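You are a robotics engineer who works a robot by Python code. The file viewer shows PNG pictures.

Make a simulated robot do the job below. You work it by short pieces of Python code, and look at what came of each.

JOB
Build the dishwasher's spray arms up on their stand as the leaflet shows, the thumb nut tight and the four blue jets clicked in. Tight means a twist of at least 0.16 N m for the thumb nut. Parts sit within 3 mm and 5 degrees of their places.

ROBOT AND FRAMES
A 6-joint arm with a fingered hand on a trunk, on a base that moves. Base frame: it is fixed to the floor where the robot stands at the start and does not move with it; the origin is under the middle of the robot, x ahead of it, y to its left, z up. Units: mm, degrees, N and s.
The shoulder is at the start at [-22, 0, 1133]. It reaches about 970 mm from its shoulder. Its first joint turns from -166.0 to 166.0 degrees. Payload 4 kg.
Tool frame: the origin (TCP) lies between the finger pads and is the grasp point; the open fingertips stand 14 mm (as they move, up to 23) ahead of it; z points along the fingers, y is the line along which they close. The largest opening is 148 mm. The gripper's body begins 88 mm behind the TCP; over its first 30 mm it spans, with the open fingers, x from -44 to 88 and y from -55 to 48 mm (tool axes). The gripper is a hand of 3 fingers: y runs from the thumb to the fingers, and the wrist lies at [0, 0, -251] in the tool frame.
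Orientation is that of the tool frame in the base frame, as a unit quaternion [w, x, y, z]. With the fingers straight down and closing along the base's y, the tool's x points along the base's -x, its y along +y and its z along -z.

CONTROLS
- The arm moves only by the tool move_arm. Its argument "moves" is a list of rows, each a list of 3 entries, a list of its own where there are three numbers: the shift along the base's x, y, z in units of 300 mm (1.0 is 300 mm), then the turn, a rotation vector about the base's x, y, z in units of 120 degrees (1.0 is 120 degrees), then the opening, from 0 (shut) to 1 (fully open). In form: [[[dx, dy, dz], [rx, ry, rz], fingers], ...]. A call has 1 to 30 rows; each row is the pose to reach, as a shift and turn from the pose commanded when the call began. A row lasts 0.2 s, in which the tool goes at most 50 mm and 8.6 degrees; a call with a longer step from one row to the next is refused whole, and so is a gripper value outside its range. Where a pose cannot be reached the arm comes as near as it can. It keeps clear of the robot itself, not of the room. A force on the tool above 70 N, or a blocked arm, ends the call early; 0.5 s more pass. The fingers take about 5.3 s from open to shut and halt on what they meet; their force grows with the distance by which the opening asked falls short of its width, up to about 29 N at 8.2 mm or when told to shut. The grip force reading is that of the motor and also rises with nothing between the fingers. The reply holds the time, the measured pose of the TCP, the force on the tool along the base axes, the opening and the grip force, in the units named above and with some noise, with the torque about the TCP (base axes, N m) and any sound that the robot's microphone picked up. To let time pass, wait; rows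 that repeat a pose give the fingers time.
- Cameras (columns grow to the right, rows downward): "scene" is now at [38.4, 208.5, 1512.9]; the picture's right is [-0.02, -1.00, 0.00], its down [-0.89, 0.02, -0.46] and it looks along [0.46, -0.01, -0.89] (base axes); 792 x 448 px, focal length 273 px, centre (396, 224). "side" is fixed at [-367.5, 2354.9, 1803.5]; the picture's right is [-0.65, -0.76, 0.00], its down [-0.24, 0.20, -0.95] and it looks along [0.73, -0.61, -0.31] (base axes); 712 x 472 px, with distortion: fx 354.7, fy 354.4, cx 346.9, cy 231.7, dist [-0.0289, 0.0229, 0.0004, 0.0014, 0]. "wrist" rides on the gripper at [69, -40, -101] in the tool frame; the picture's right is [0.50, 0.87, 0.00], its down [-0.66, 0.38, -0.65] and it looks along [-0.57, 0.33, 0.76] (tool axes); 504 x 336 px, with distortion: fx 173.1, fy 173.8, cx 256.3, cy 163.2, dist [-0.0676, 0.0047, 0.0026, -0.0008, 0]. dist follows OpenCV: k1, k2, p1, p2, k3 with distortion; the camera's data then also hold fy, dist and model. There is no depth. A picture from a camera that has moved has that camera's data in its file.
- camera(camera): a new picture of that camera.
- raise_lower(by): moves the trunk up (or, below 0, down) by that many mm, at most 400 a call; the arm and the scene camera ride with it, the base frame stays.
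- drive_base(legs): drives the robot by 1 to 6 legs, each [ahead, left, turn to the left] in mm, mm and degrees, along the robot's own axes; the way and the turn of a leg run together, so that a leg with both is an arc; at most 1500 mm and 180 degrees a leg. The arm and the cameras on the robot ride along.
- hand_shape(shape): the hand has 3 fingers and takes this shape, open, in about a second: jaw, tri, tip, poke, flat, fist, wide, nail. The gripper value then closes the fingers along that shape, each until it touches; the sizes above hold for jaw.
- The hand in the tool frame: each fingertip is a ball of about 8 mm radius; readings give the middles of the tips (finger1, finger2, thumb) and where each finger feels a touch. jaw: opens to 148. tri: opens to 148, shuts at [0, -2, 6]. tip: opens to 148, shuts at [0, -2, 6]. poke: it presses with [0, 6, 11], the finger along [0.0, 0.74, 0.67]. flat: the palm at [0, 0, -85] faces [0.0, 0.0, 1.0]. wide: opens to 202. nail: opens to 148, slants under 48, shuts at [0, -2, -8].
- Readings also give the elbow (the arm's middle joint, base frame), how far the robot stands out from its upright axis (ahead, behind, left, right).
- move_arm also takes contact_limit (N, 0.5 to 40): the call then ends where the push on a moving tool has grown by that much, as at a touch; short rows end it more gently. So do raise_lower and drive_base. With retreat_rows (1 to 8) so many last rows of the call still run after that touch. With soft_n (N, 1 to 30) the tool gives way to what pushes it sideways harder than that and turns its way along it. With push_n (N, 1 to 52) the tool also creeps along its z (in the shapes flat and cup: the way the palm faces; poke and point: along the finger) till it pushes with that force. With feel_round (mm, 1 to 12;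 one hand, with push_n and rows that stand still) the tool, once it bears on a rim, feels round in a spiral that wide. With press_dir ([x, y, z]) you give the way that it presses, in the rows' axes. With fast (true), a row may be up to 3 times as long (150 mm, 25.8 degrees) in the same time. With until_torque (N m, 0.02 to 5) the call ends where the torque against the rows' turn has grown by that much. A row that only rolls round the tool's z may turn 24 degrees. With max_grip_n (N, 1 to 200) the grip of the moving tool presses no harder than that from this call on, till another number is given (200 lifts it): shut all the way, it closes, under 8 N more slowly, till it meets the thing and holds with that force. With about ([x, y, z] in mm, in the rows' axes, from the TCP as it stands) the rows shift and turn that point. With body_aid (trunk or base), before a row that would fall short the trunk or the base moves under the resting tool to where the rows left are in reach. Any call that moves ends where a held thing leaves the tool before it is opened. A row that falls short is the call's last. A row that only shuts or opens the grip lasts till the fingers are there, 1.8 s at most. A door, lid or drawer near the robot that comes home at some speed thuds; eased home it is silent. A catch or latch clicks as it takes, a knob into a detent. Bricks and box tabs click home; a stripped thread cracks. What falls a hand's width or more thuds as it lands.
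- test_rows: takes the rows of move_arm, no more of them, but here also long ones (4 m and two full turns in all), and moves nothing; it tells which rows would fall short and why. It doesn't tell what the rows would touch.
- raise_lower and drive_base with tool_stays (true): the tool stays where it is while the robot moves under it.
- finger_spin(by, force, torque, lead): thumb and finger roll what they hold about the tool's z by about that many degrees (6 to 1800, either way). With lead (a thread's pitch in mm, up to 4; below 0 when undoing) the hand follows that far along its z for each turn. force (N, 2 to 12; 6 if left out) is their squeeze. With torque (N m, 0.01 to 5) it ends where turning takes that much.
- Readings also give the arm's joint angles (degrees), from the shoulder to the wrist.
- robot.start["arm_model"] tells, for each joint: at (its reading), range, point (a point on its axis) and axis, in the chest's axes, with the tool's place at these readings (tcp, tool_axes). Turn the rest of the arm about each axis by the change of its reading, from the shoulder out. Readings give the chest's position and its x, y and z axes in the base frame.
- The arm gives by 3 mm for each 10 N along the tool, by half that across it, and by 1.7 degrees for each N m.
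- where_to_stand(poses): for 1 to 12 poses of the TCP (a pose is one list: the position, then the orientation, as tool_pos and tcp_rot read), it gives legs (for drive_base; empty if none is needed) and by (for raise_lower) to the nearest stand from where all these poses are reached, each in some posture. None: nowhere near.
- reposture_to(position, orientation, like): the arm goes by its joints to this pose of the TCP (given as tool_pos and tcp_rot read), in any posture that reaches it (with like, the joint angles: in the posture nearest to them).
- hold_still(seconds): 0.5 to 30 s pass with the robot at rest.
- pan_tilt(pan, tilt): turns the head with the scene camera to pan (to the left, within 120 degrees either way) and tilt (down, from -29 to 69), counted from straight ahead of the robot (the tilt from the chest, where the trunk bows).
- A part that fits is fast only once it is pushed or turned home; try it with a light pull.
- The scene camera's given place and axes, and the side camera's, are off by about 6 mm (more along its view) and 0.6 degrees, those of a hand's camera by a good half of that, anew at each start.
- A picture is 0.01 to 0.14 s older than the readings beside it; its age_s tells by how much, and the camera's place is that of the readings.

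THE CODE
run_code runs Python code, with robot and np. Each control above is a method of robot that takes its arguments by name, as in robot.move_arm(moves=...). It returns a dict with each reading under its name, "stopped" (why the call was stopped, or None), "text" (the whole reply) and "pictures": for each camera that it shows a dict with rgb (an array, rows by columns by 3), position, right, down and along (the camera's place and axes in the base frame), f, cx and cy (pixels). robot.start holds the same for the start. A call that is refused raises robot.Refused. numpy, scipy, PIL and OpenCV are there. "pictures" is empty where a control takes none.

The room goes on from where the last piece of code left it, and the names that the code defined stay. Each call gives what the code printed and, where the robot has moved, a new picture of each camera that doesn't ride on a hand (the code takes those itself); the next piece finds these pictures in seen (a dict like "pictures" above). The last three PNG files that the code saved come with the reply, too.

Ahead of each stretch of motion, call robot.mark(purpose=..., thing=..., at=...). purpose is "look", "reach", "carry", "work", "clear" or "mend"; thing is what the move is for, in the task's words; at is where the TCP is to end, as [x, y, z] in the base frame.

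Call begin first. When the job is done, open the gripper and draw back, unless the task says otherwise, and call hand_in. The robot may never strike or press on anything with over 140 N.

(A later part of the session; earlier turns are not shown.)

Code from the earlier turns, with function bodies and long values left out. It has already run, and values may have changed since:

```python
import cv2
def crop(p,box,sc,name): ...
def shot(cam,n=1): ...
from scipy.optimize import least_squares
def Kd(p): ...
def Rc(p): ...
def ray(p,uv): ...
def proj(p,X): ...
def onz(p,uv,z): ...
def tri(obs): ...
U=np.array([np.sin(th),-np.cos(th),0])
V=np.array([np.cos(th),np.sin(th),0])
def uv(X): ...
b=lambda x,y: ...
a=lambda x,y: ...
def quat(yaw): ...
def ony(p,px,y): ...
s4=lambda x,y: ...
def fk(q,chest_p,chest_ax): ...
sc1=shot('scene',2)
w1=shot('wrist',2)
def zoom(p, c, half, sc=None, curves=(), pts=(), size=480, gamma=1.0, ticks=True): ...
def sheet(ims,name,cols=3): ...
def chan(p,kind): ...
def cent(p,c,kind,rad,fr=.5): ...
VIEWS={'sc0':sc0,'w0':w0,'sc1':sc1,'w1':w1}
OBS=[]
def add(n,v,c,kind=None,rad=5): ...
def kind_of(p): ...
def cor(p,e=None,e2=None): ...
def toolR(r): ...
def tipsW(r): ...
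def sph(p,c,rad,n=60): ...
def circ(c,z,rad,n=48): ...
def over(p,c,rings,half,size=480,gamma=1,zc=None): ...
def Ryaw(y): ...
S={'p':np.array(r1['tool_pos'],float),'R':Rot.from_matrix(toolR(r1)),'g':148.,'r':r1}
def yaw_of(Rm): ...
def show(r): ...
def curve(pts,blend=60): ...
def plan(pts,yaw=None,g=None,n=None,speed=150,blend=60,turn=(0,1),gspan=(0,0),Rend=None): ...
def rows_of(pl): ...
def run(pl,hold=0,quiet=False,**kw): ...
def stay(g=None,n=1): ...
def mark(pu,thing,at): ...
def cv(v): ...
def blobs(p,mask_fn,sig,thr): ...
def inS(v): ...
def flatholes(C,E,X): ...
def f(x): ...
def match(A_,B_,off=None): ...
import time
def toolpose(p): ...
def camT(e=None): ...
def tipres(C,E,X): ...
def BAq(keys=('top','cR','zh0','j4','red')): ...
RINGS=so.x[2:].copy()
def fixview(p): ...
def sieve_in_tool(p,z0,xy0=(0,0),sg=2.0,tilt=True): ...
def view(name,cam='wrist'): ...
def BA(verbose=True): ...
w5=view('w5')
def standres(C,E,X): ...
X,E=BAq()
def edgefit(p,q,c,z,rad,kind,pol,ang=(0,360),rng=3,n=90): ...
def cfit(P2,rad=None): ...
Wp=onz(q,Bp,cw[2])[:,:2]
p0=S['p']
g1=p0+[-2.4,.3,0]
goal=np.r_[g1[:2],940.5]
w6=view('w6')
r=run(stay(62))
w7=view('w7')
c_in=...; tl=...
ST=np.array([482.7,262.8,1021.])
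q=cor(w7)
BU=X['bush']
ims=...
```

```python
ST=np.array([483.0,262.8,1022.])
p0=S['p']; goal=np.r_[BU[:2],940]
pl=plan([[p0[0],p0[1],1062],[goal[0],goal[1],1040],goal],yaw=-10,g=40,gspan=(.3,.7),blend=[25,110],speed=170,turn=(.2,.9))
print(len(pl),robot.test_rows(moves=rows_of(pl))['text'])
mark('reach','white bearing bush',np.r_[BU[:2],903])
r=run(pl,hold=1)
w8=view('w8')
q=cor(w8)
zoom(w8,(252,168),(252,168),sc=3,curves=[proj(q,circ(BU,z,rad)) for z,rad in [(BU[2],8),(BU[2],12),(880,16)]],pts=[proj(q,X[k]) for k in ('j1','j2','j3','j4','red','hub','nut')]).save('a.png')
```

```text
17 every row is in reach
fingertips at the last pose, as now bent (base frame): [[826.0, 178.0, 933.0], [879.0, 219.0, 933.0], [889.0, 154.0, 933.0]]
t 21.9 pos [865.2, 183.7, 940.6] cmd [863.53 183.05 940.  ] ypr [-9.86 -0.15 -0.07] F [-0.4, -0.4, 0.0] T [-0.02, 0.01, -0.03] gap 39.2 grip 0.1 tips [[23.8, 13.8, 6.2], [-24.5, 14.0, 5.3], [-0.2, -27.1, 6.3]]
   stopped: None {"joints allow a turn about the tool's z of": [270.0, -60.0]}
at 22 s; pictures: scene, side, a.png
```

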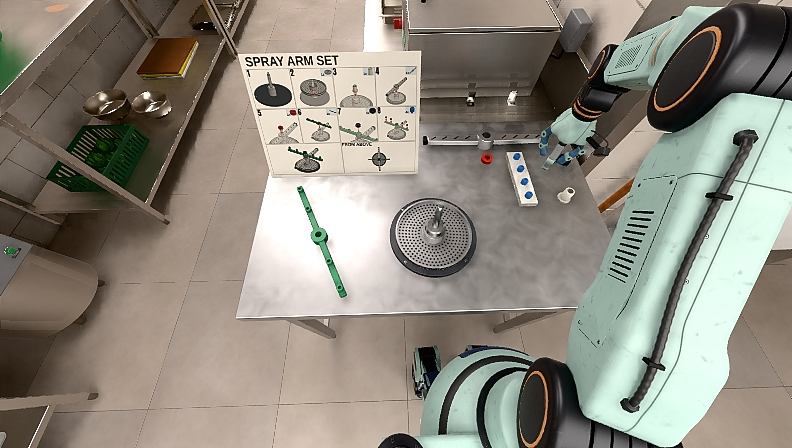

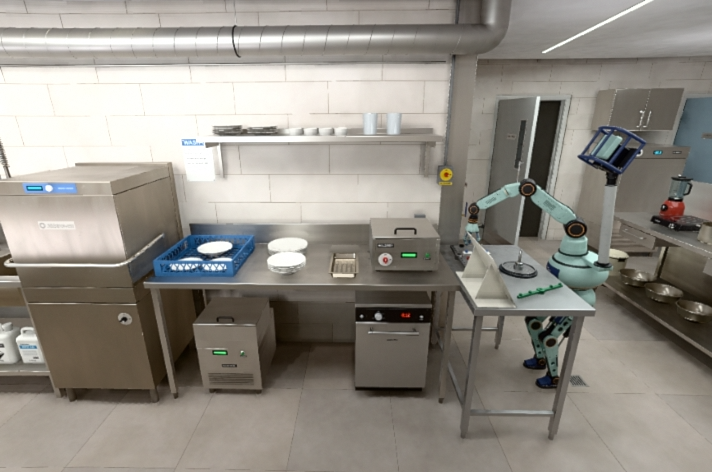

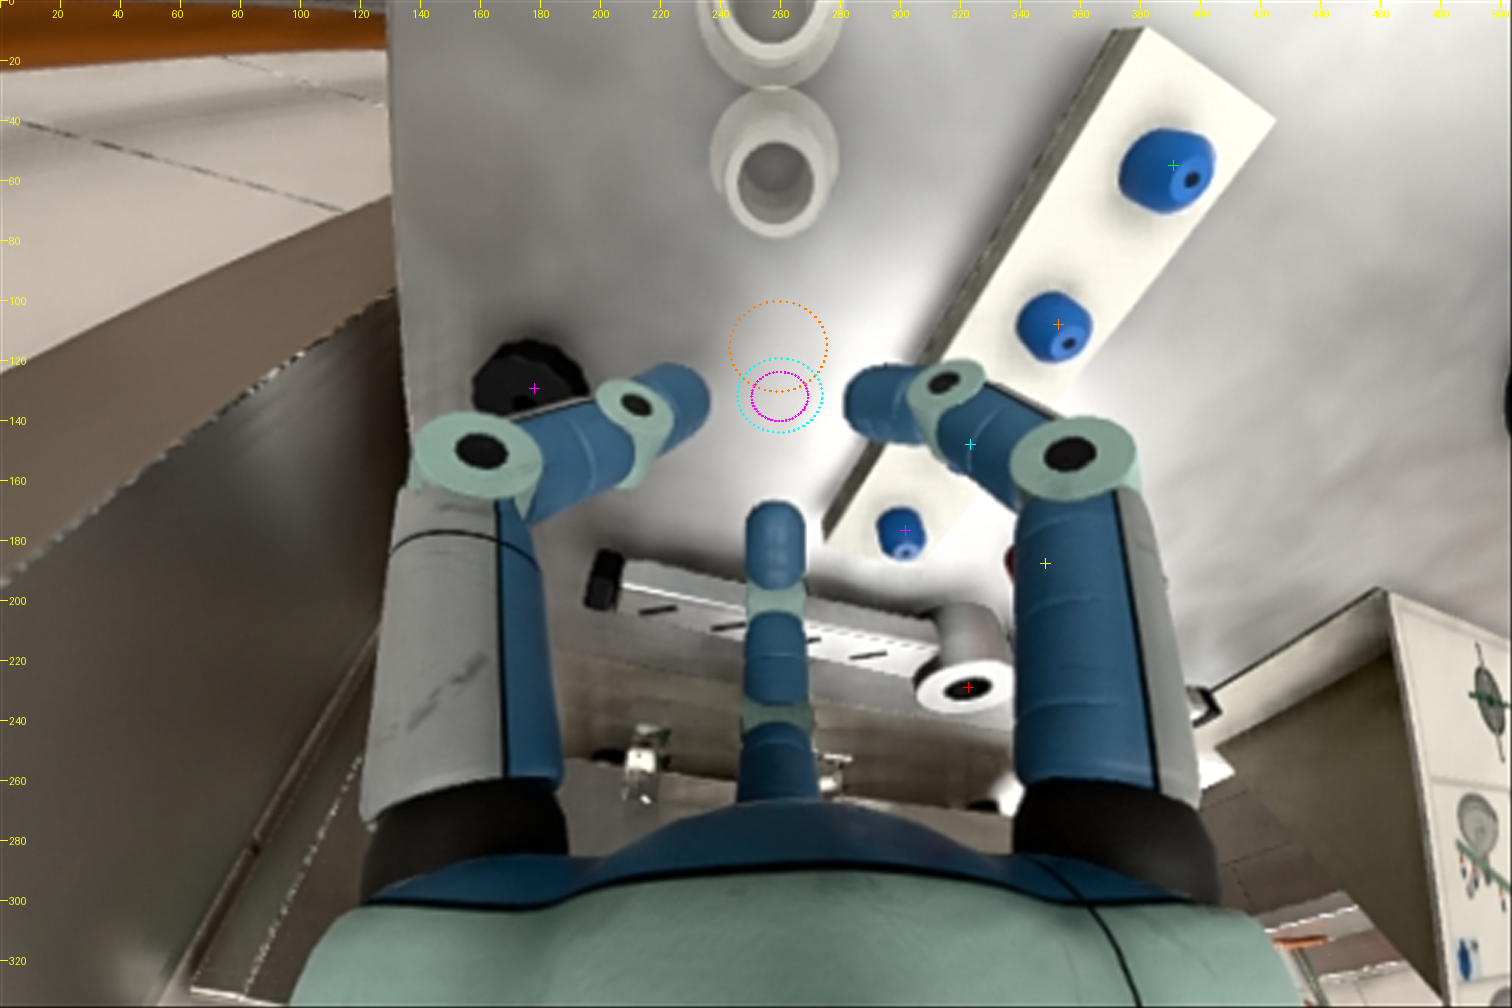

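```python
pa=shot('wrist'); time.sleep(1); pb=shot('wrist'); sc8=shot('scene')
print(np.abs(pa['rgbf']-pb['rgbf']).max(), toolpose(pa)[0],toolpose(pb)[0])
sheet([zoom(pa,(252,168),(252,168),sc=1.6),zoom(pb,(252,168),(252,168),sc=1.6)],'a.png')
sheet([zoom(sc1,(515,175),(95,55),sc=7),zoom(sc8,(515,175),(95,55),sc=7)],'b.png',1)
```

```text
7.0 [865.05 184.52 940.77] [865.05 184.52 940.77]
at 22 s; pictures: a.png, b.png
```

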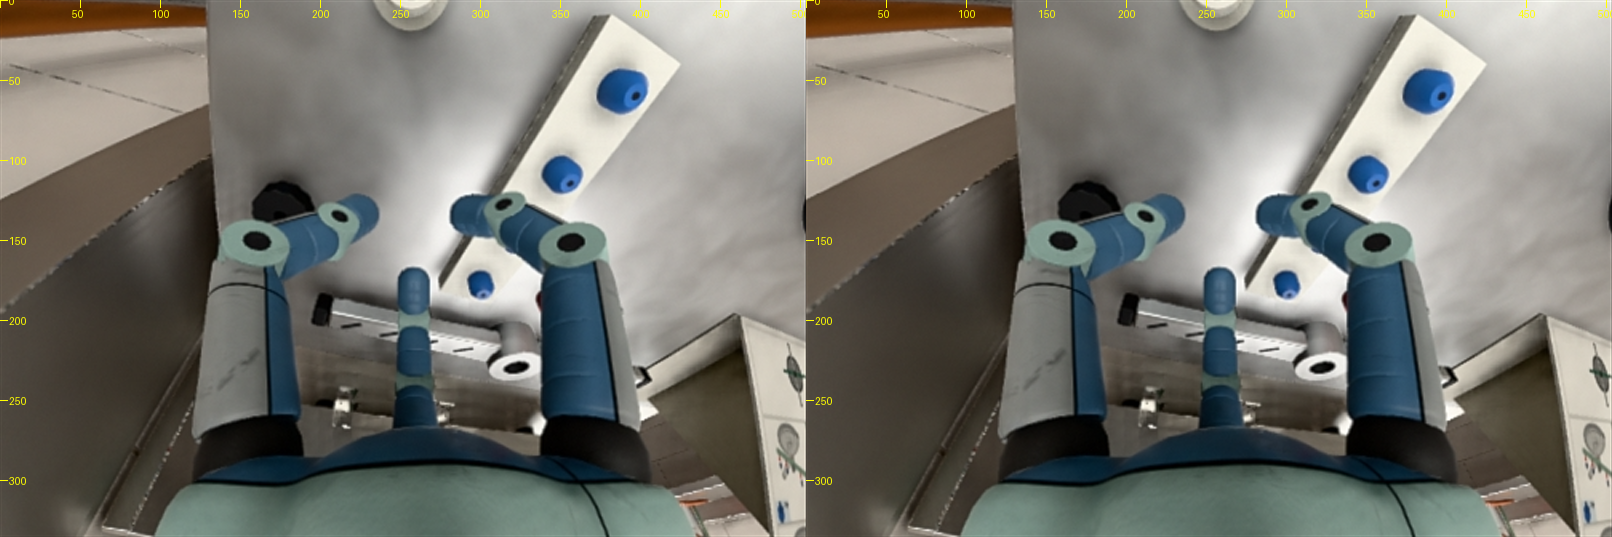

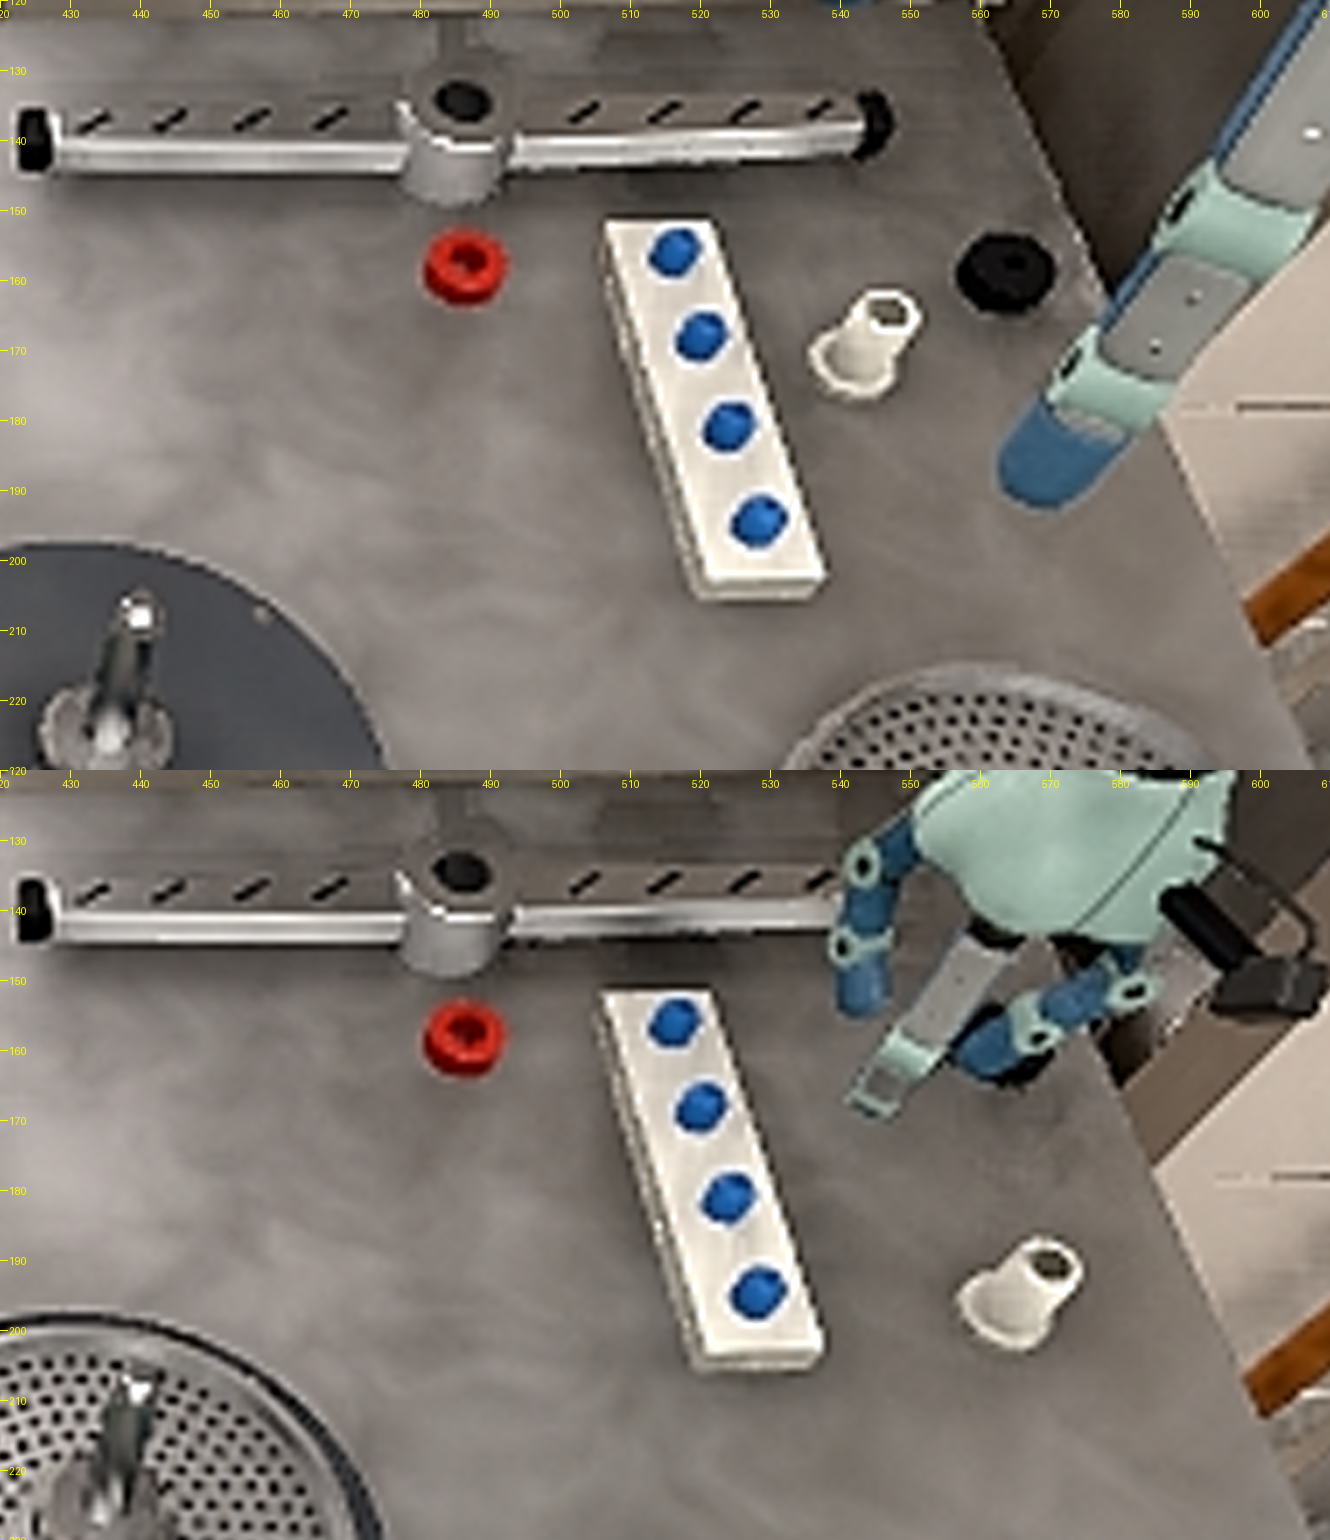

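```python
w8=view('w8'); VIEWS['sc8']=sc8
for n,c,rad in [('j4',(388,57),24),('j3',(351,108),18),('j1',(300,178),13)]: add(n,'w8',c,'blue',rad)
add('hub','w8',(322.5,229.3))
for n,c in [('j1',(516,156)),('j2',(520,168)),('j3',(524,181)),('j4',(528,194))]: add(n,'sc8',c,'blue',6)
add('red','sc8',(486,158),'red',9); add('hub','sc8',(486,134.3),'dark',6); add('ghub','sc8',(318,233.5),'darkG',5)
X,E=BAq(('top','j1','j4','hub','red','nut'))
c=cent(sc8,(570,190.7),'dark',3.8); BU2=onz(cv('sc8'),c,X['bush'][2]); print(c,BU2,np.linalg.norm(BU2-BU))
print(proj(cv('w8'),circ(BU2,880,16))[:,1].max(), proj(cv('w8'),BU2))
goal=np.r_[BU2[:2],934]
mark('mend','white bearing bush',np.r_[BU2[:2],903])
r=run(plan([goal],n=6),hold=1)
w9=view('w9'); q=cor(w9)
zoom(w9,(252,168),(252,168),sc=3,curves=[proj(q,circ(BU2,z,rad)) for z,rad in [(BU2[2],8),(BU2[2],12),(880,16)]],pts=[proj(q,X[k]) for k in ('j1','j2','j3','j4','red','hub','nut')]).save('a.png')
```

```text
cost 27.939310015758814 317
{'scene': array([-2.65, -3.84,  6.4 ,  0.17,  0.07,  0.27]), 'wrist': array([-2.35,  0.13,  3.39,  0.07,  0.29, -0.18])} {'scene': array([2.02, 2.02, 1.85, 0.13, 0.14, 0.13]), 'wrist': array([0.35, 0.37, 0.82, 0.08, 0.08, 0.1 ])}
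hub [832.77 372.38 909.69] [376.96 830.7  909.69] [0.65 0.93 1.04]
j1 [842.24 264.1  897.16] [455.8  755.89 897.16] [0.56 0.77 0.96]
j4 [752.89 162.69 897.16] [456.08 620.72 897.16] [0.48 0.54 0.9 ]
nut [945.62 164.42 885.02] [599.28 749.74 885.02] [1.39 0.96 1.3 ]
red [784.95 323.96 883.05] [373.23 762.75 883.05] [0.77 0.87 1.15]
top [ 483.88  261.62 1021.57] [ 189.04  516.57 1021.57] [0.56 0.88 1.11]
[570.06 190.6 ] [832.56  93.04 910.42] 95.19762402398776
16.59793955680101 [255.34 -19.67]
t 23.8 pos [834.2, 94.1, 933.0] cmd [832.56  93.04 934.  ] ypr [-9.86 -0.15 -0.07] F [0.3, -0.5, -0.9] T [0.01, -0.01, -0.01] gap 39.2 grip 0.0 tips [[23.8, 13.8, 6.2], [-24.5, 14.0, 5.3], [-0.2, -27.1, 6.3]]
   stopped: None {"joints allow a turn about the tool's z of": [280.0, -60.0]}
at 24 s; pictures: scene, side, a.png
```

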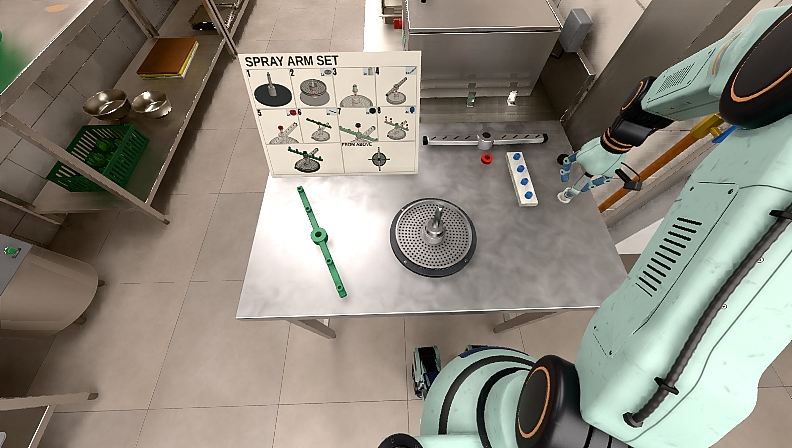

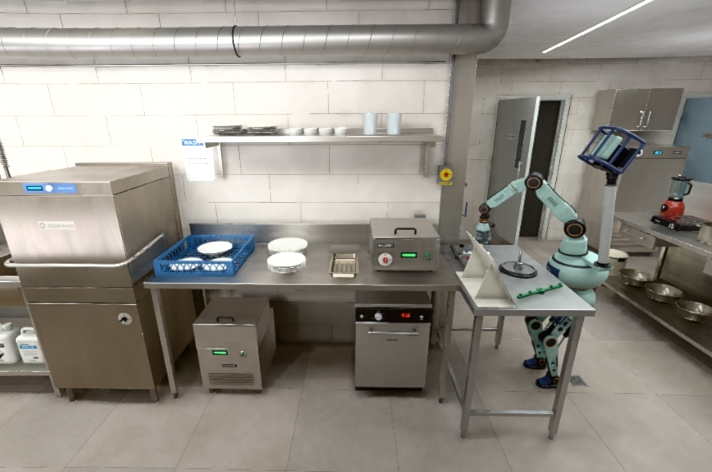

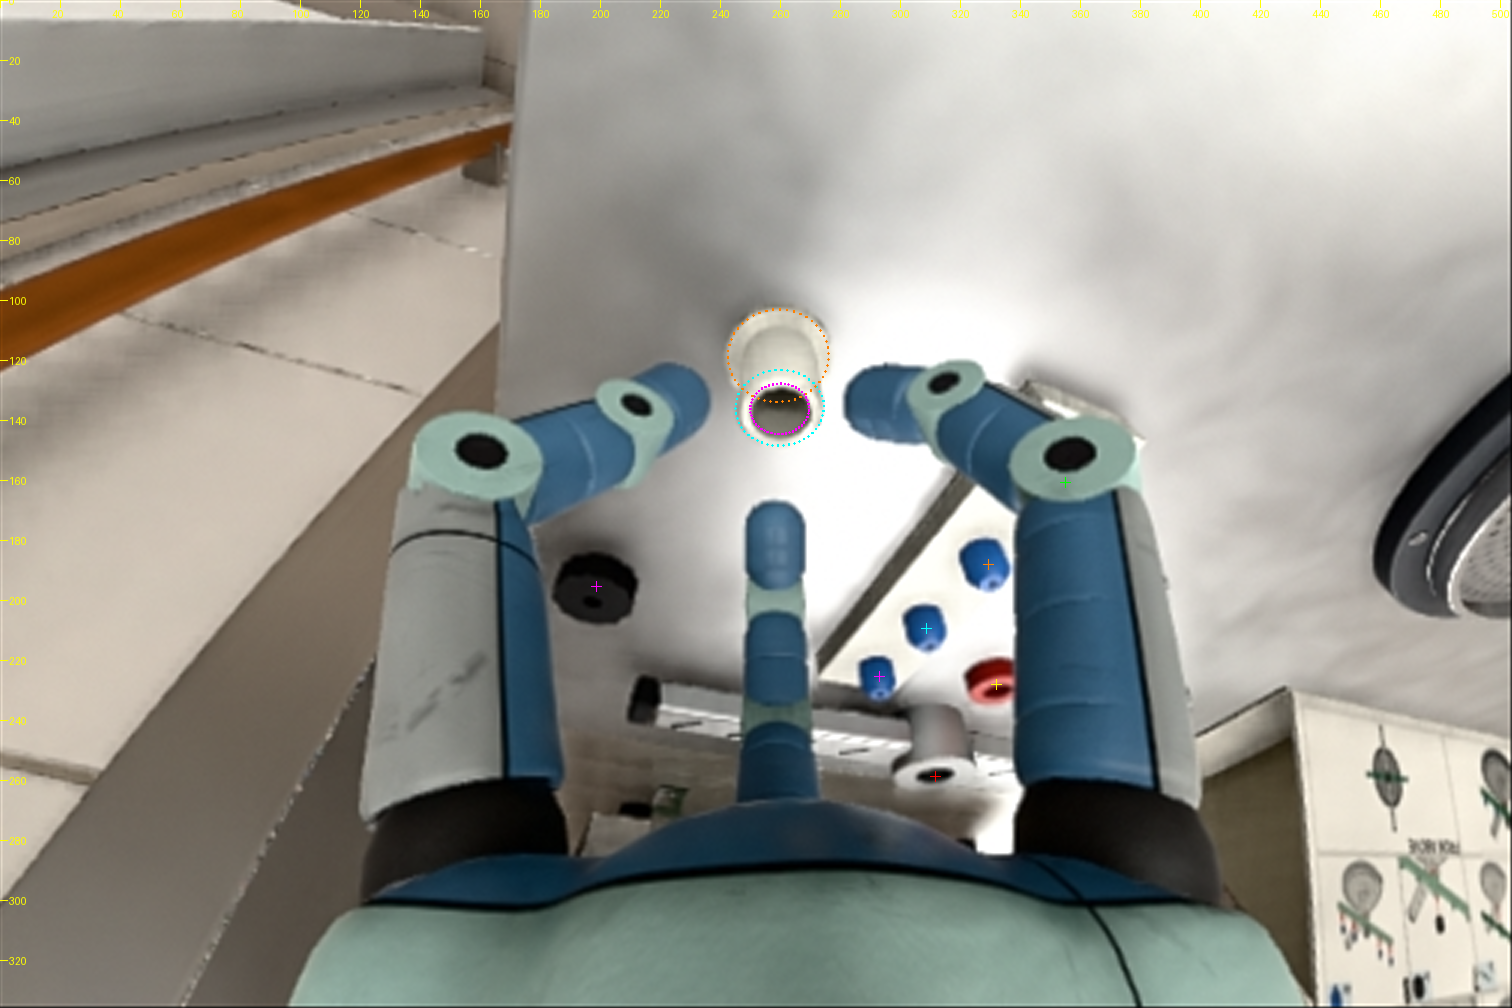

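```python
S['p']=S['p']+[1.3,1.0,-.3]
c=cent(w9,(260,137),'dark',12); BU3=onz(cor(w9),c,BU2[2]); print(c,BU3)
goal=np.r_[BU3[:2],903]
mark('reach','white bearing bush',goal)
r=run(plan([goal],n=4,g=34,gspan=(.5,1)))
w10=view('w10'); q=cor(w10); c=cent(w10,proj(q,BU3),'dark',15); chk=onz(q,c,BU3[2]); print(chk)
if np.linalg.norm(chk[:2]-r['tool_pos'][:2])<3:
    r=run(stay(0),max_grip_n=12)
w11=view('w11'); q=cor(w11)
zoom(w11,(260,150),60,size=900,curves=[proj(q,circ(BU3,z,rad)) for z,rad in [(BU3[2],8),(BU3[2],12),(880,16)]]).save('a.png')
```

```text
[260.2  137.32] [832.57  93.78 910.42]
t 24.9 pos [833.8, 93.5, 903.1] cmd [832.57  93.78 903.  ] ypr [-9.86 -0.04 -0.11] F [0.5, 0.5, 0.2] T [-0.05, 0.02, 0.03] gap 32.3 grip 0.0 tips [[19.7, 12.7, 6.1], [-20.1, 12.2, 5.8], [-0.3, -25.7, 5.9]]
   stopped: None {"joints allow a turn about the tool's z of": [280.0, -60.0]}
[832.85  94.34 910.42]
t 26.2 pos [833.7, 93.5, 903.2] cmd [832.57  93.78 903.  ] ypr [-9.86 -0.15 -0.07] F [-0.4, -0.2, 0.4] T [-0.02, 0.03, -0.01] gap 18.1 grip 8.2 tips [[17.1, 10.9, 5.8], [-13.0, 8.1, 5.2], [0.1, -16.1, 6.7]]
   stopped: None {'mean force': [-0.13, -0.19, 0.28], 'touch': [[12.6, 6.7, 6.0], [-7.4, 6.4, 4.6], [2.3, -11.2, 6.3]], "joints allow a turn about the tool's z of": [280.0, -60.0]}
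at 26 s; pictures: scene, side, a.png
```

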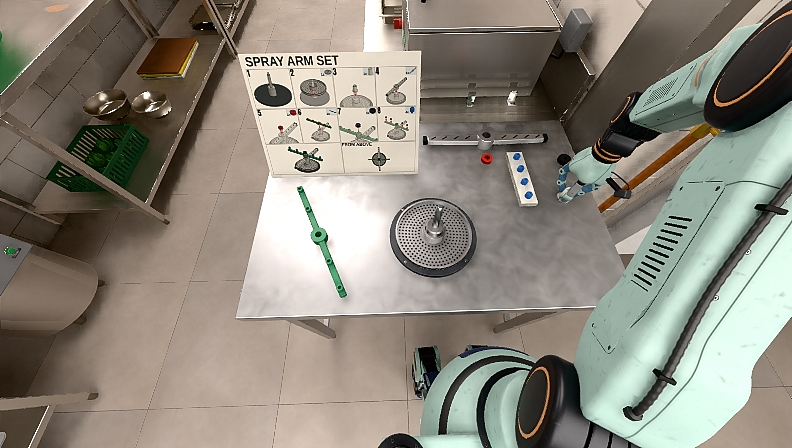

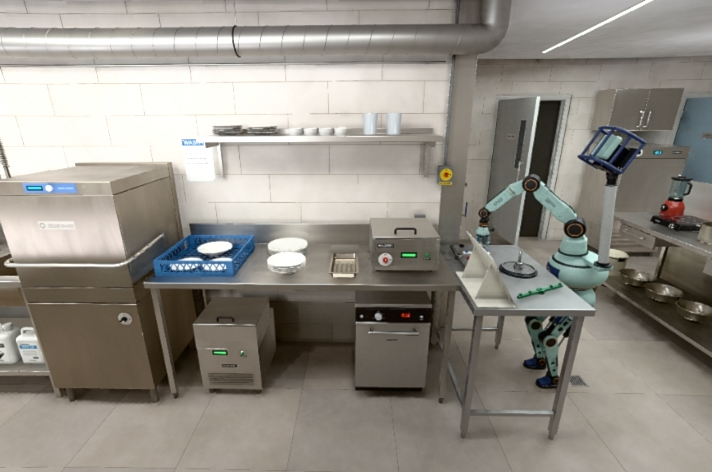

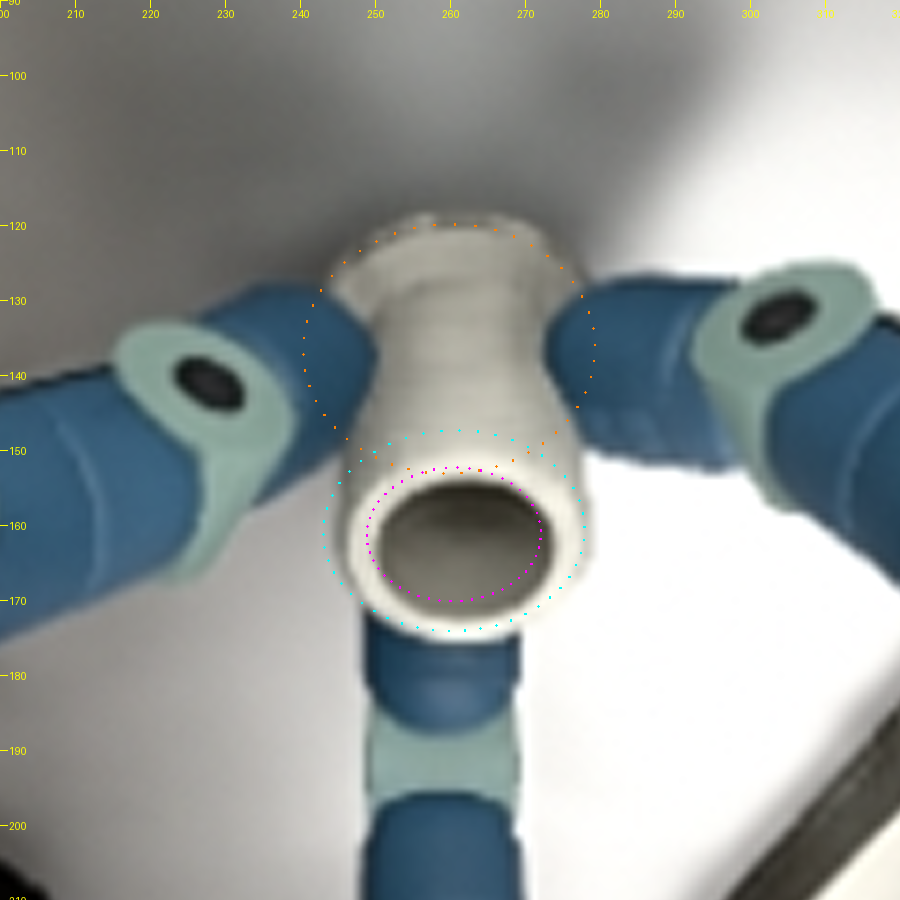

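```python
cb=onz(camT(),cent(w11,(262,163),'dark',15),-9); print(cb)
yw=-35
goal=np.r_[ST[:2]-Ryaw(yw).apply(cb)[:2],1062]
p0=S['p']
pl=plan([[p0[0],p0[1],1080],[goal[0],goal[1],1085],goal],yaw=yw,blend=[140,23],speed=170,turn=(.1,.9))
print(len(pl),robot.test_rows(moves=rows_of(pl))['text'])
mark('carry','white bearing bush',np.r_[goal[:2],965])
r=run(pl,hold=1)
w12=view('w12'); sc12=view('sc12','scene'); q=cor(w12)
cb=onz(camT(),cent(w12,(262,163),'dark',15),-9); print(cb,r['tool_pos']+toolR(r)@cb)
cw=r['tool_pos']+toolR(r)@cb
cs,tl,e,n=sieve_in_tool(w12,170,(1,1),sg=1.1); print(cs,tl,e,n,r['tool_pos']+toolR(r)@cs)
sheet([zoom(w12,(260,125),60,size=800,curves=[proj(q,circ(ST,z,rad)) for z,rad in [(937,19),(937,7.5),(1010,7.5),(1022,3)]]+[proj(q,circ(cw,cw[2]-36,16))]),
zoom(sc12,(440,205),30,size=800)],'a.png')
```

```text
[ 1.6   1.54 -9.  ]
16 every row is in reach
fingertips at the last pose, as now bent (base frame): [[466.0, 268.0, 1056.0], [496.0, 272.0, 1057.0], [489.0, 246.0, 1056.0]]
t 29.8 pos [485.0, 260.1, 1061.1] cmd [ 484.92  261.68 1062.  ] ypr [-34.83  -0.13  -0.1 ] F [0.2, 0.0, 0.0] T [0.01, 0.01, -0.01] gap 17.1 grip 12.4 tips [[17.1, 10.3, 5.7], [-12.0, 8.1, 5.3], [0.1, -16.1, 6.7]]
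   stopped: None {'touch': [[13.0, 7.2, 5.7], [-7.1, 6.6, 5.4], [2.3, -11.0, 6.0]], "joints allow a turn about the tool's z of": [200.0, -130.0]}
[ 2.11  1.84 -9.  ] [ 482.5   261.41 1070.09]
[ -0.68   0.85 171.09] [ 0.2  -0.26] 0.059272083667373465 215 [485.84 260.79 890.01]
at 30 s; pictures: scene, side, a.png
```

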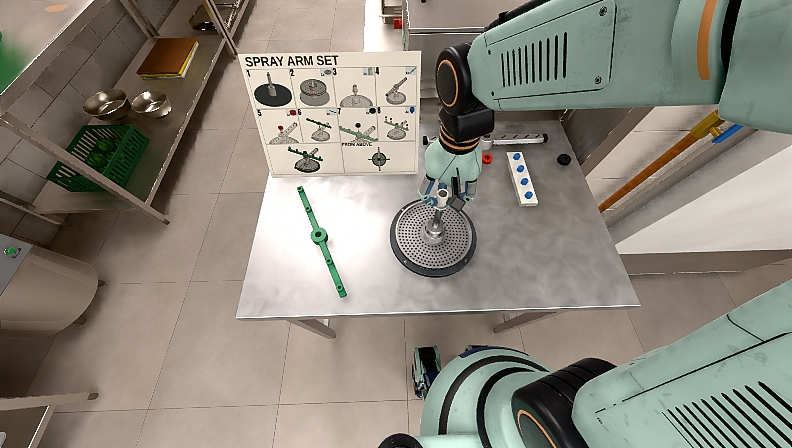

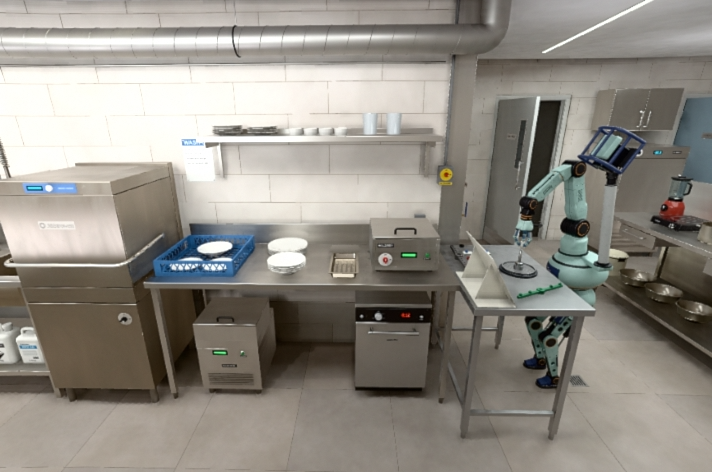

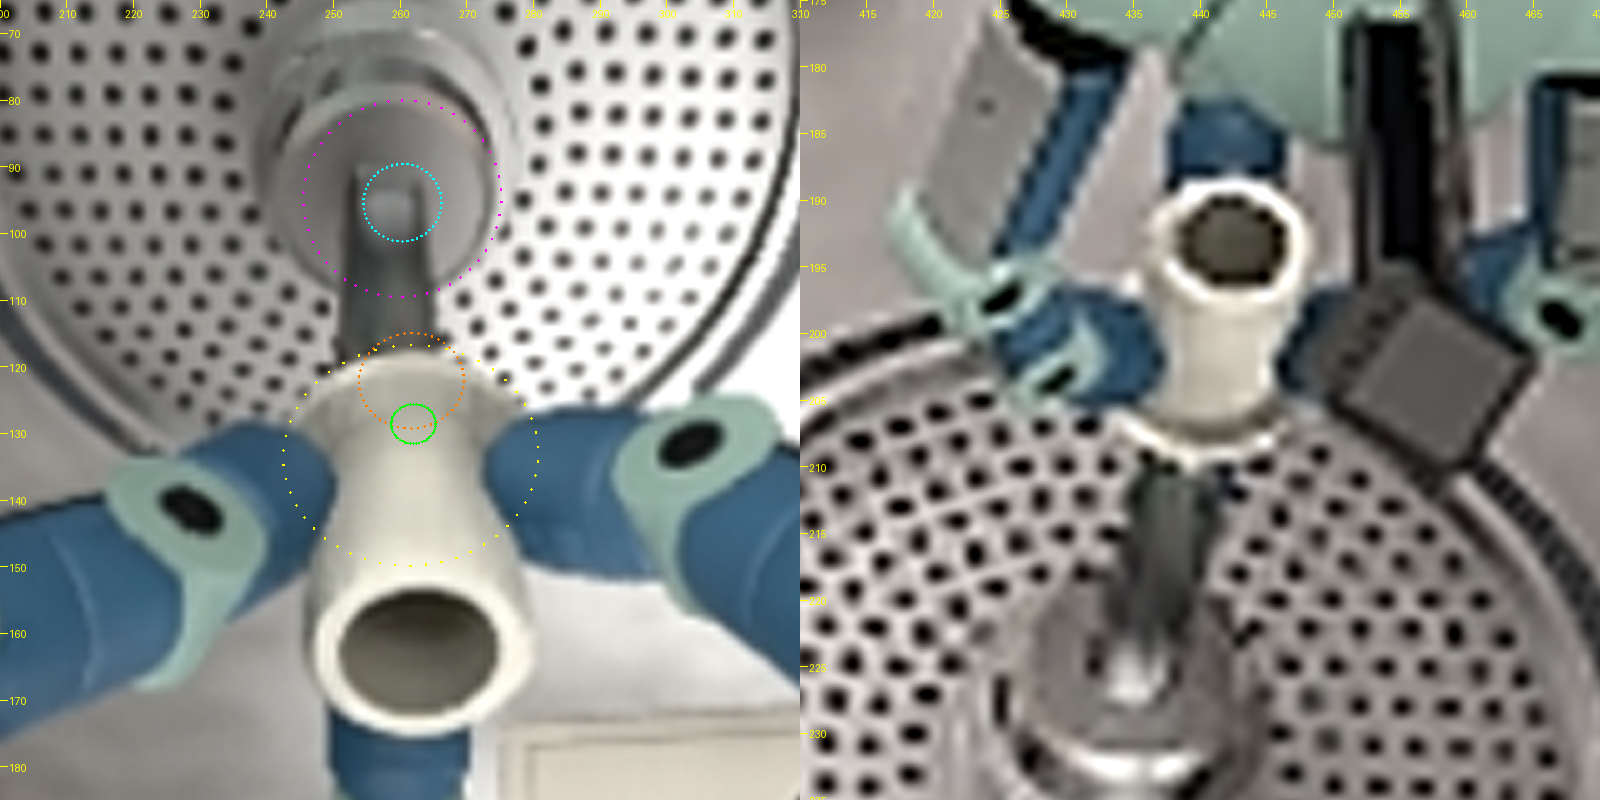

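```python
def scene_cal(p):
    # calibrated scene pose, corrected for the small image shift against sc8
    a0=np.float32(sc8['rgbf'].mean(2)[60:170,260:410]); a1=np.float32(p['rgbf'].mean(2)[60:170,260:410])
    _,M=cv2.findTransformECC(a0,a1,np.eye(2,3,dtype=np.float32),cv2.MOTION_TRANSLATION)
    q=dict(cv('sc8')); q['cx']+=M[0,2]; q['cy']+=M[1,2]; q['rgb']=p['rgb']; q['rgbf']=p['rgbf']; q['shift']=M[:,2]; return q
def sieve_scene(q,z=890.5):
    global Wp
    Bp=blobs(q,lambda o:np.abs(np.linalg.norm(onz(q,o,z)[:,:2]-ST[:2],axis=1)-57)<24,.8,10); Wp=onz(q,Bp,z)[:,:2]
    so=min((least_squares(f,[484+dx,262+dy,*RINGS],loss='cauchy',f_scale=.4) for dx in(-2,0,2) for dy in (-2,0,2)),key=lambda s_:s_.cost); return so.x
qs=scene_cal(sc12); print(qs['shift'],sieve_scene(qs),sieve_scene(cv('sc8')))
print('bush top by scene',onz(qs,cent(sc12,(442.2,193.2),'dark',5),1070))
print('flange by scene',cfit(onz(qs,np.array([(434.3,206.5),(436.5,208.6),(440,209.6),(443.5,209),(446.5,206.8)]),1037)[:,:2],16))
for v in ('sc1','sc0'): print('top',onz(cv(v),[o[2] for o in OBS if o[:2]==('top',v)][0],1022))
print(toolpose(shot('wrist'))[0])
```

```text
[-0.04  0.02] [484.61 261.62  35.88   8.14] [484.55 261.6   35.86   8.15]
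bush top by scene [ 481.77  261.85 1070.  ]
flange by scene (array([467.61, 247.06,   8.73]), np.float64(6.255890830680974))
top [ 480.59  259.05 1022.  ]
top [ 480.73  260.71 1022.  ]
[ 484.37  261.15 1061.67]
at 30 s; pictures: none, as the robot has not moved
```

```python
p0=S['p']; g1=p0+[2.4,-.4,0]
goal=np.r_[g1[:2],961]
mark('carry','white bearing bush',goal)
r=run(plan([np.r_[g1[:2],1052],goal],n=16,blend=5),contact_limit=4)
print(r['text'][:300])
w13=view('w13'); q=cor(w13)
zoom(w13,(260,160),90,size=900).save('a.png')
```

```text
t 35.0 pos [485.1, 261.1, 962.6] cmd [485.1 261.1 962.6] ypr [-34.72  -0.01  -0.11] F [-0.2, 0.2, 1.1] T [-0.03, 0.07, -0.01] gap 17.5 grip 11.8 tips [[17.1, 10.3, 5.7], [-12.9, 8.1, 4.8], [0.1, -16.1, 6.7]]
   stopped: stopped in row 16: the force on the tool changed by as much as was asked; the commanded pose now lies on the row's line, as far along as the tool got {'touch': [[12.8, 6.9, 5.6], [-7.0, 6.8, 5.1], [1.5, -11.1, 6.6]], "joints allow a turn about the tool's z of": [200.0, -130.0], 'stopped in row 16': "the force on the tool changed by as much as was asked; the commanded pose now lies on the row's line, as far along as the tool got"}
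time: 35.0
tool_pos: [485.1, 261.1, 962.6]
tcp_rot: [0.0, -0.12, 0.993, -0.001]
ft_force: [-0.2, 0.2, 1.1]
torque: [-0.03, 0.07, -0.01]
finger_gap: 17.5
finger_force: 11.8
shape: jaw
fingertips: [[17.1, 10.3, 5.7], [-12.9, 8.1, 4.8], [0.1, -16.1, 6.7]]
touch: [[12.8, 6.9, 5.6], [-7.0, 6.8, 5.1], [1.
at 35 s; pictures: scene, side, a.png
```

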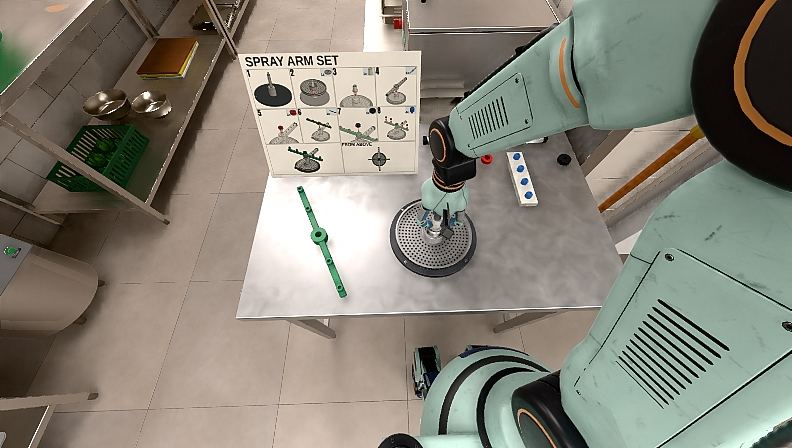

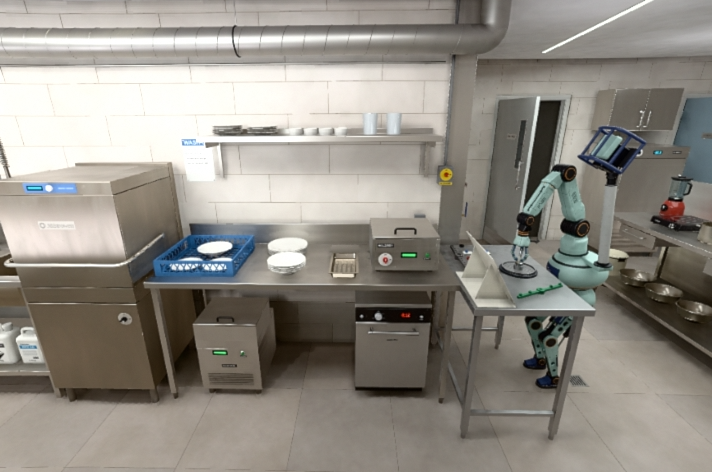

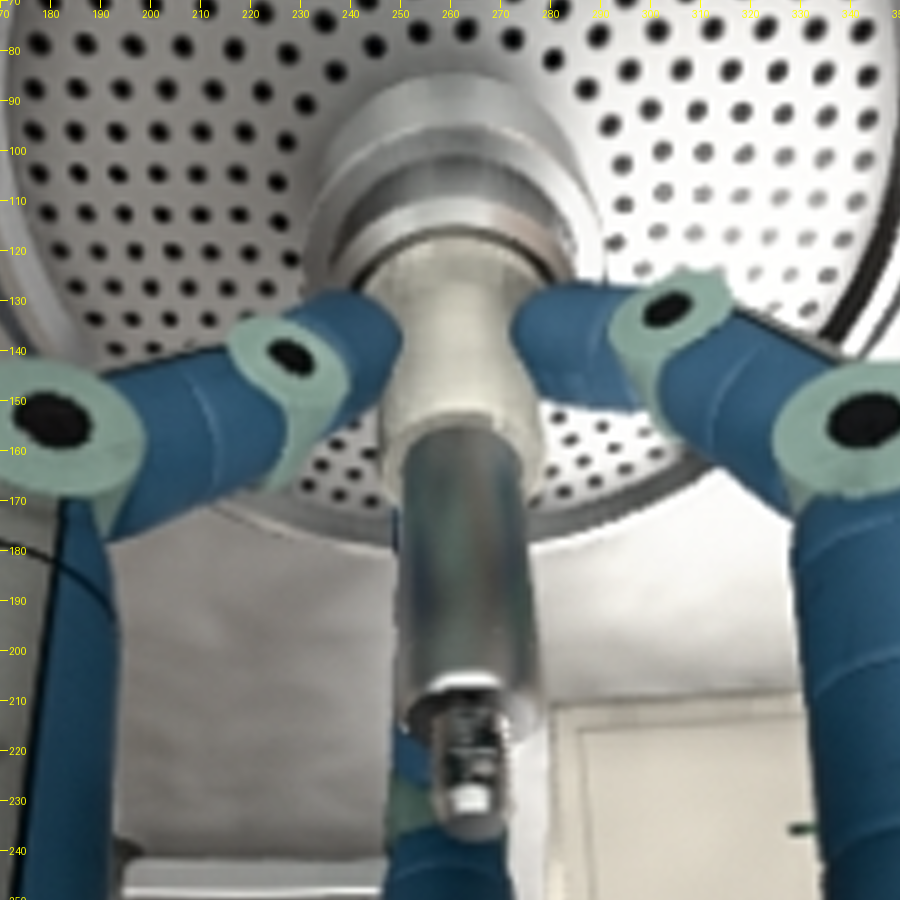

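```python
S['p']=np.r_[goal[:2],962.3]; S['R']=Ryaw(-35)
cs,tl,e,n=sieve_in_tool(w13,72,(1,1),sg=1.6); print(cs,tl,e,n,r['tool_pos']+toolR(r)@cs)
HB=X['hub']
def seg(a_,b_,n=40): return np.linspace(a_,b_,n)
qs=cv('sc8')
sl=[onz(qs,cent(sc8,c,'dark',2.6),900) for c in [(433.2,137.5),(444,137.3),(455.7,137.2),(467,137),(503.3,136.2),(514.7,136),(526.3,135.8)]]
print(np.array([uv(x) for x in sl]))
def armcurves(q,hw=13,z1=900,z0=886,hr=21):
    o=np.r_[HB[:2],0]
    return [proj(q,circ(HB,HB[2],hr)),proj(q,circ(HB,875,hr)),proj(q,circ(HB,HB[2],12))]+[proj(q,seg(o-185*U+sg*hw*V+[0,0,z],o+185*U+sg*hw*V+[0,0,z],80)) for sg,z in ((1,z1),(-1,z1),(-1,z0))]
sheet([zoom(w8,(270,210),(80,35),sc=9,curves=armcurves(cv('w8'))),zoom(sc8,(485,140),(66,15),sc=11,curves=armcurves(qs)),zoom(w1,(205,165),(60,25),sc=12,curves=armcurves(cv('w1')))],'a.png',1)
```

```text
[ 1.3   1.99 71.75] [ 0.2  -0.16] 0.057025362893538656 170 [483.38 262.58 890.85]
[[220.25 833.23 900.  ]
 [252.6  833.02 900.  ]
 [287.61 832.51 900.  ]
 [321.78 832.01 900.  ]
 [433.45 832.76 900.  ]
 [467.75 831.9  900.  ]
 [502.6  831.58 900.  ]]
at 35 s; pictures: a.png
```

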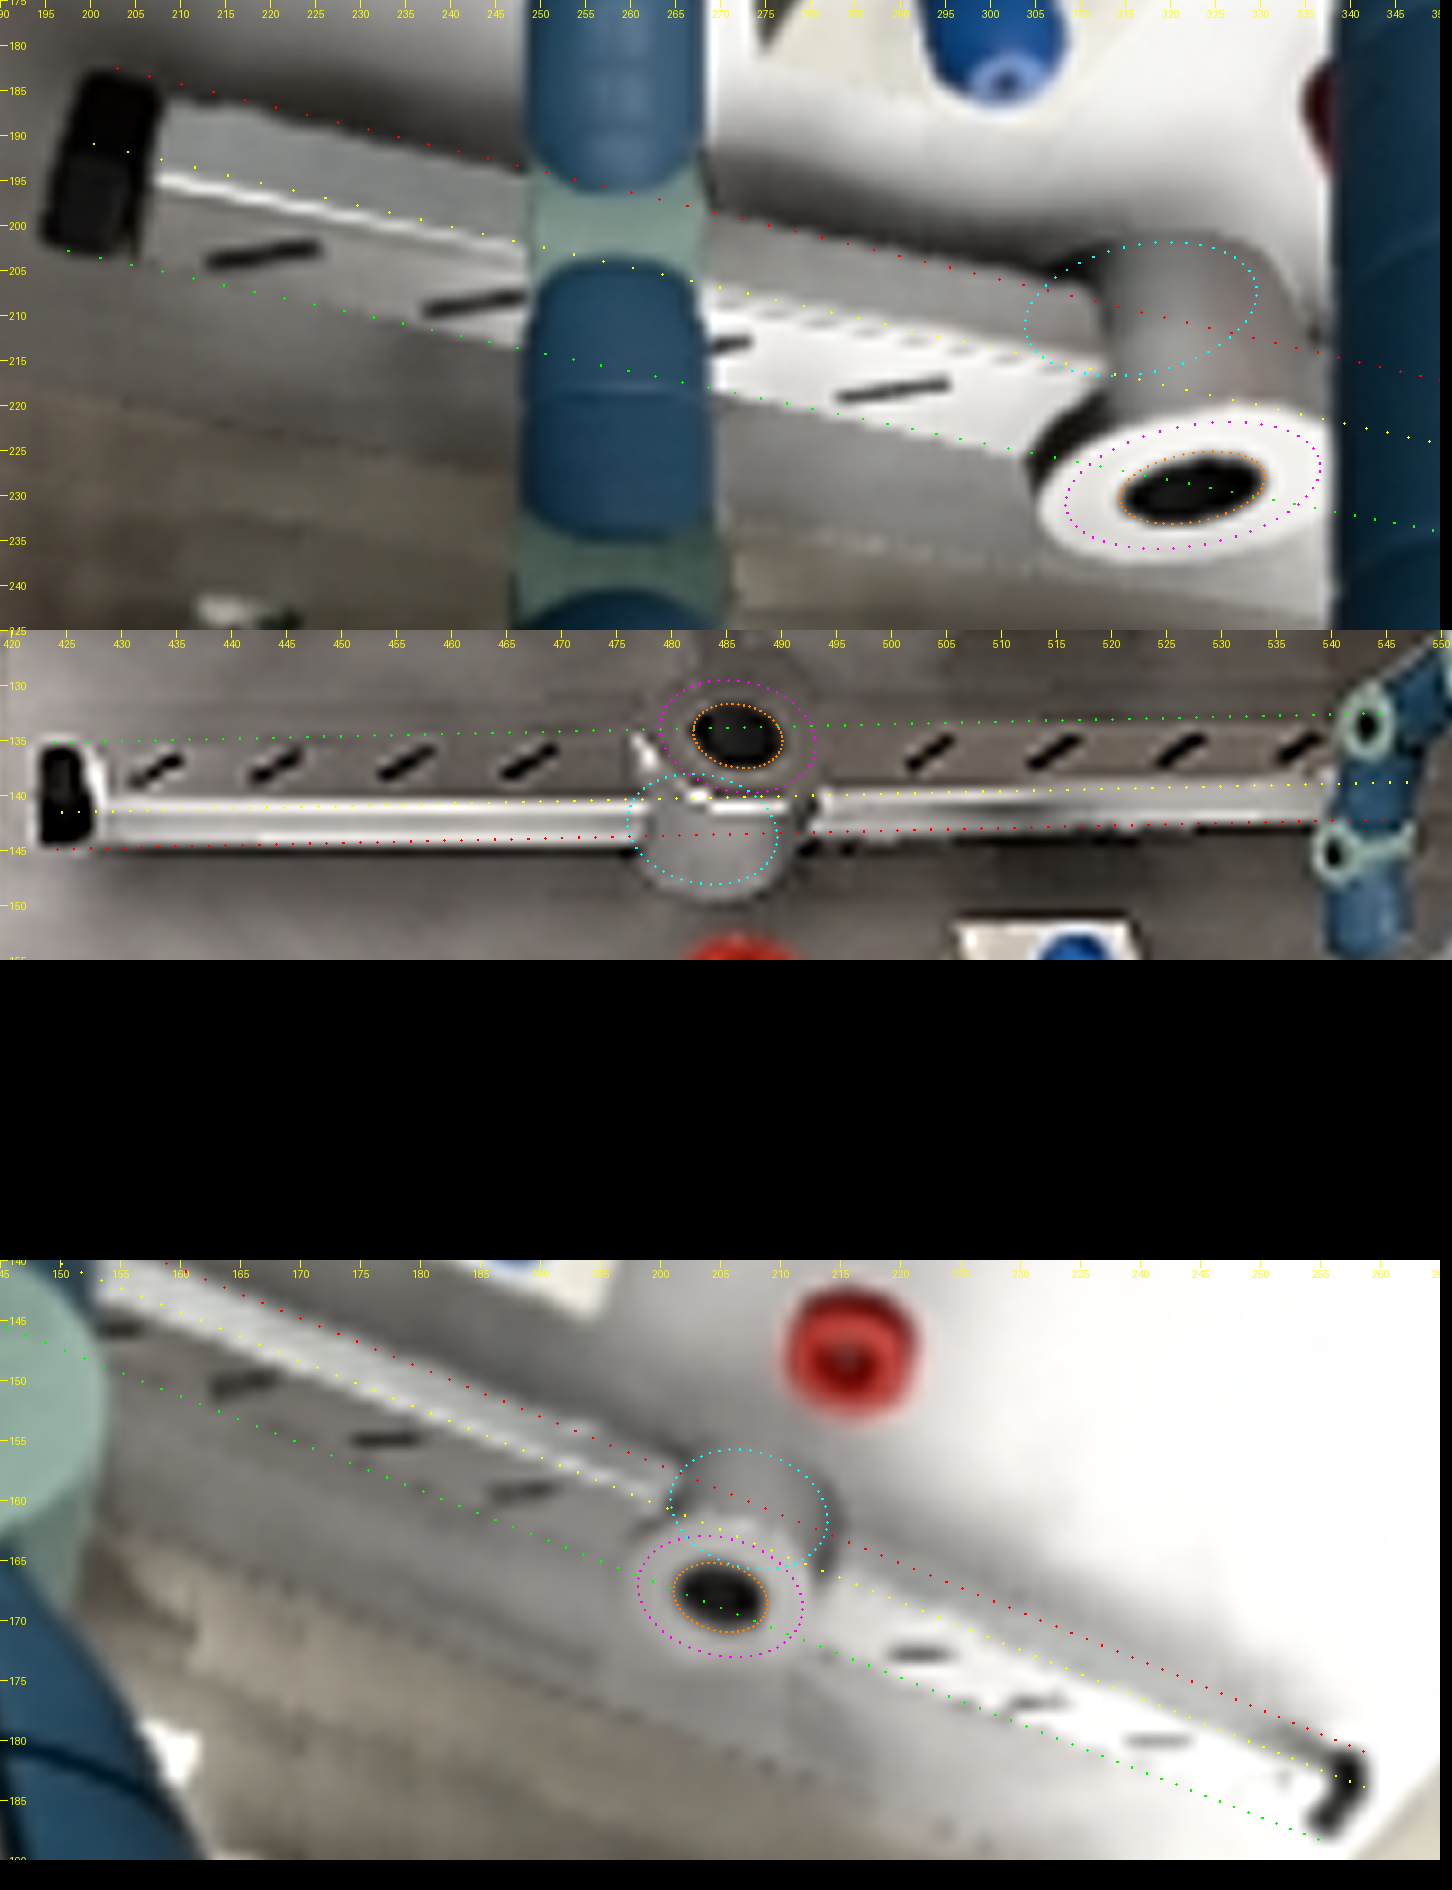

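```python
mark('clear','white bearing bush',S['p']+[0,0,90])
r=run(stay(34),quiet=True)
p0=S['p']; goal=np.r_[(HB+5*V)[:2],940]
pl=plan([[p0[0],p0[1],1062],[goal[0],goal[1],1030],goal],yaw=-90,g=72,gspan=(0,.5),blend=[25,90],speed=170,turn=(.2,.92))
print(len(pl),robot.test_rows(moves=rows_of(pl))['text'])
mark('reach','steel wash arm',np.r_[goal[:2],899])
r=run(pl,hold=1)
w14=view('w14'); q=cor(w14)
zoom(w14,(252,168),(252,168),sc=3,curves=armcurves(q,14,901,885,25),pts=[proj(q,X[k]) for k in ('j1','j2','j3','j4','red','hub','nut')]).save('a.png')
```

```text
17 every row is in reach
fingertips at the last pose, as now bent (base frame): [[828.0, 400.0, 934.0], [861.0, 371.0, 934.0], [820.0, 357.0, 934.0]]
t 39.8 pos [837.3, 374.9, 938.7] cmd [836.08 376.12 940.  ] ypr [-89.97   0.07   0.15] F [-0.3, 0.1, 0.6] T [0.0, -0.04, -0.01] gap 70.5 grip 0.1 tips [[37.8, 22.5, 5.9], [-38.2, 22.0, 6.3], [0.3, -43.7, 6.4]]
   stopped: None {"joints allow a turn about the tool's z of": [180.0, -160.0]}
at 40 s; pictures: scene, side, a.png
```

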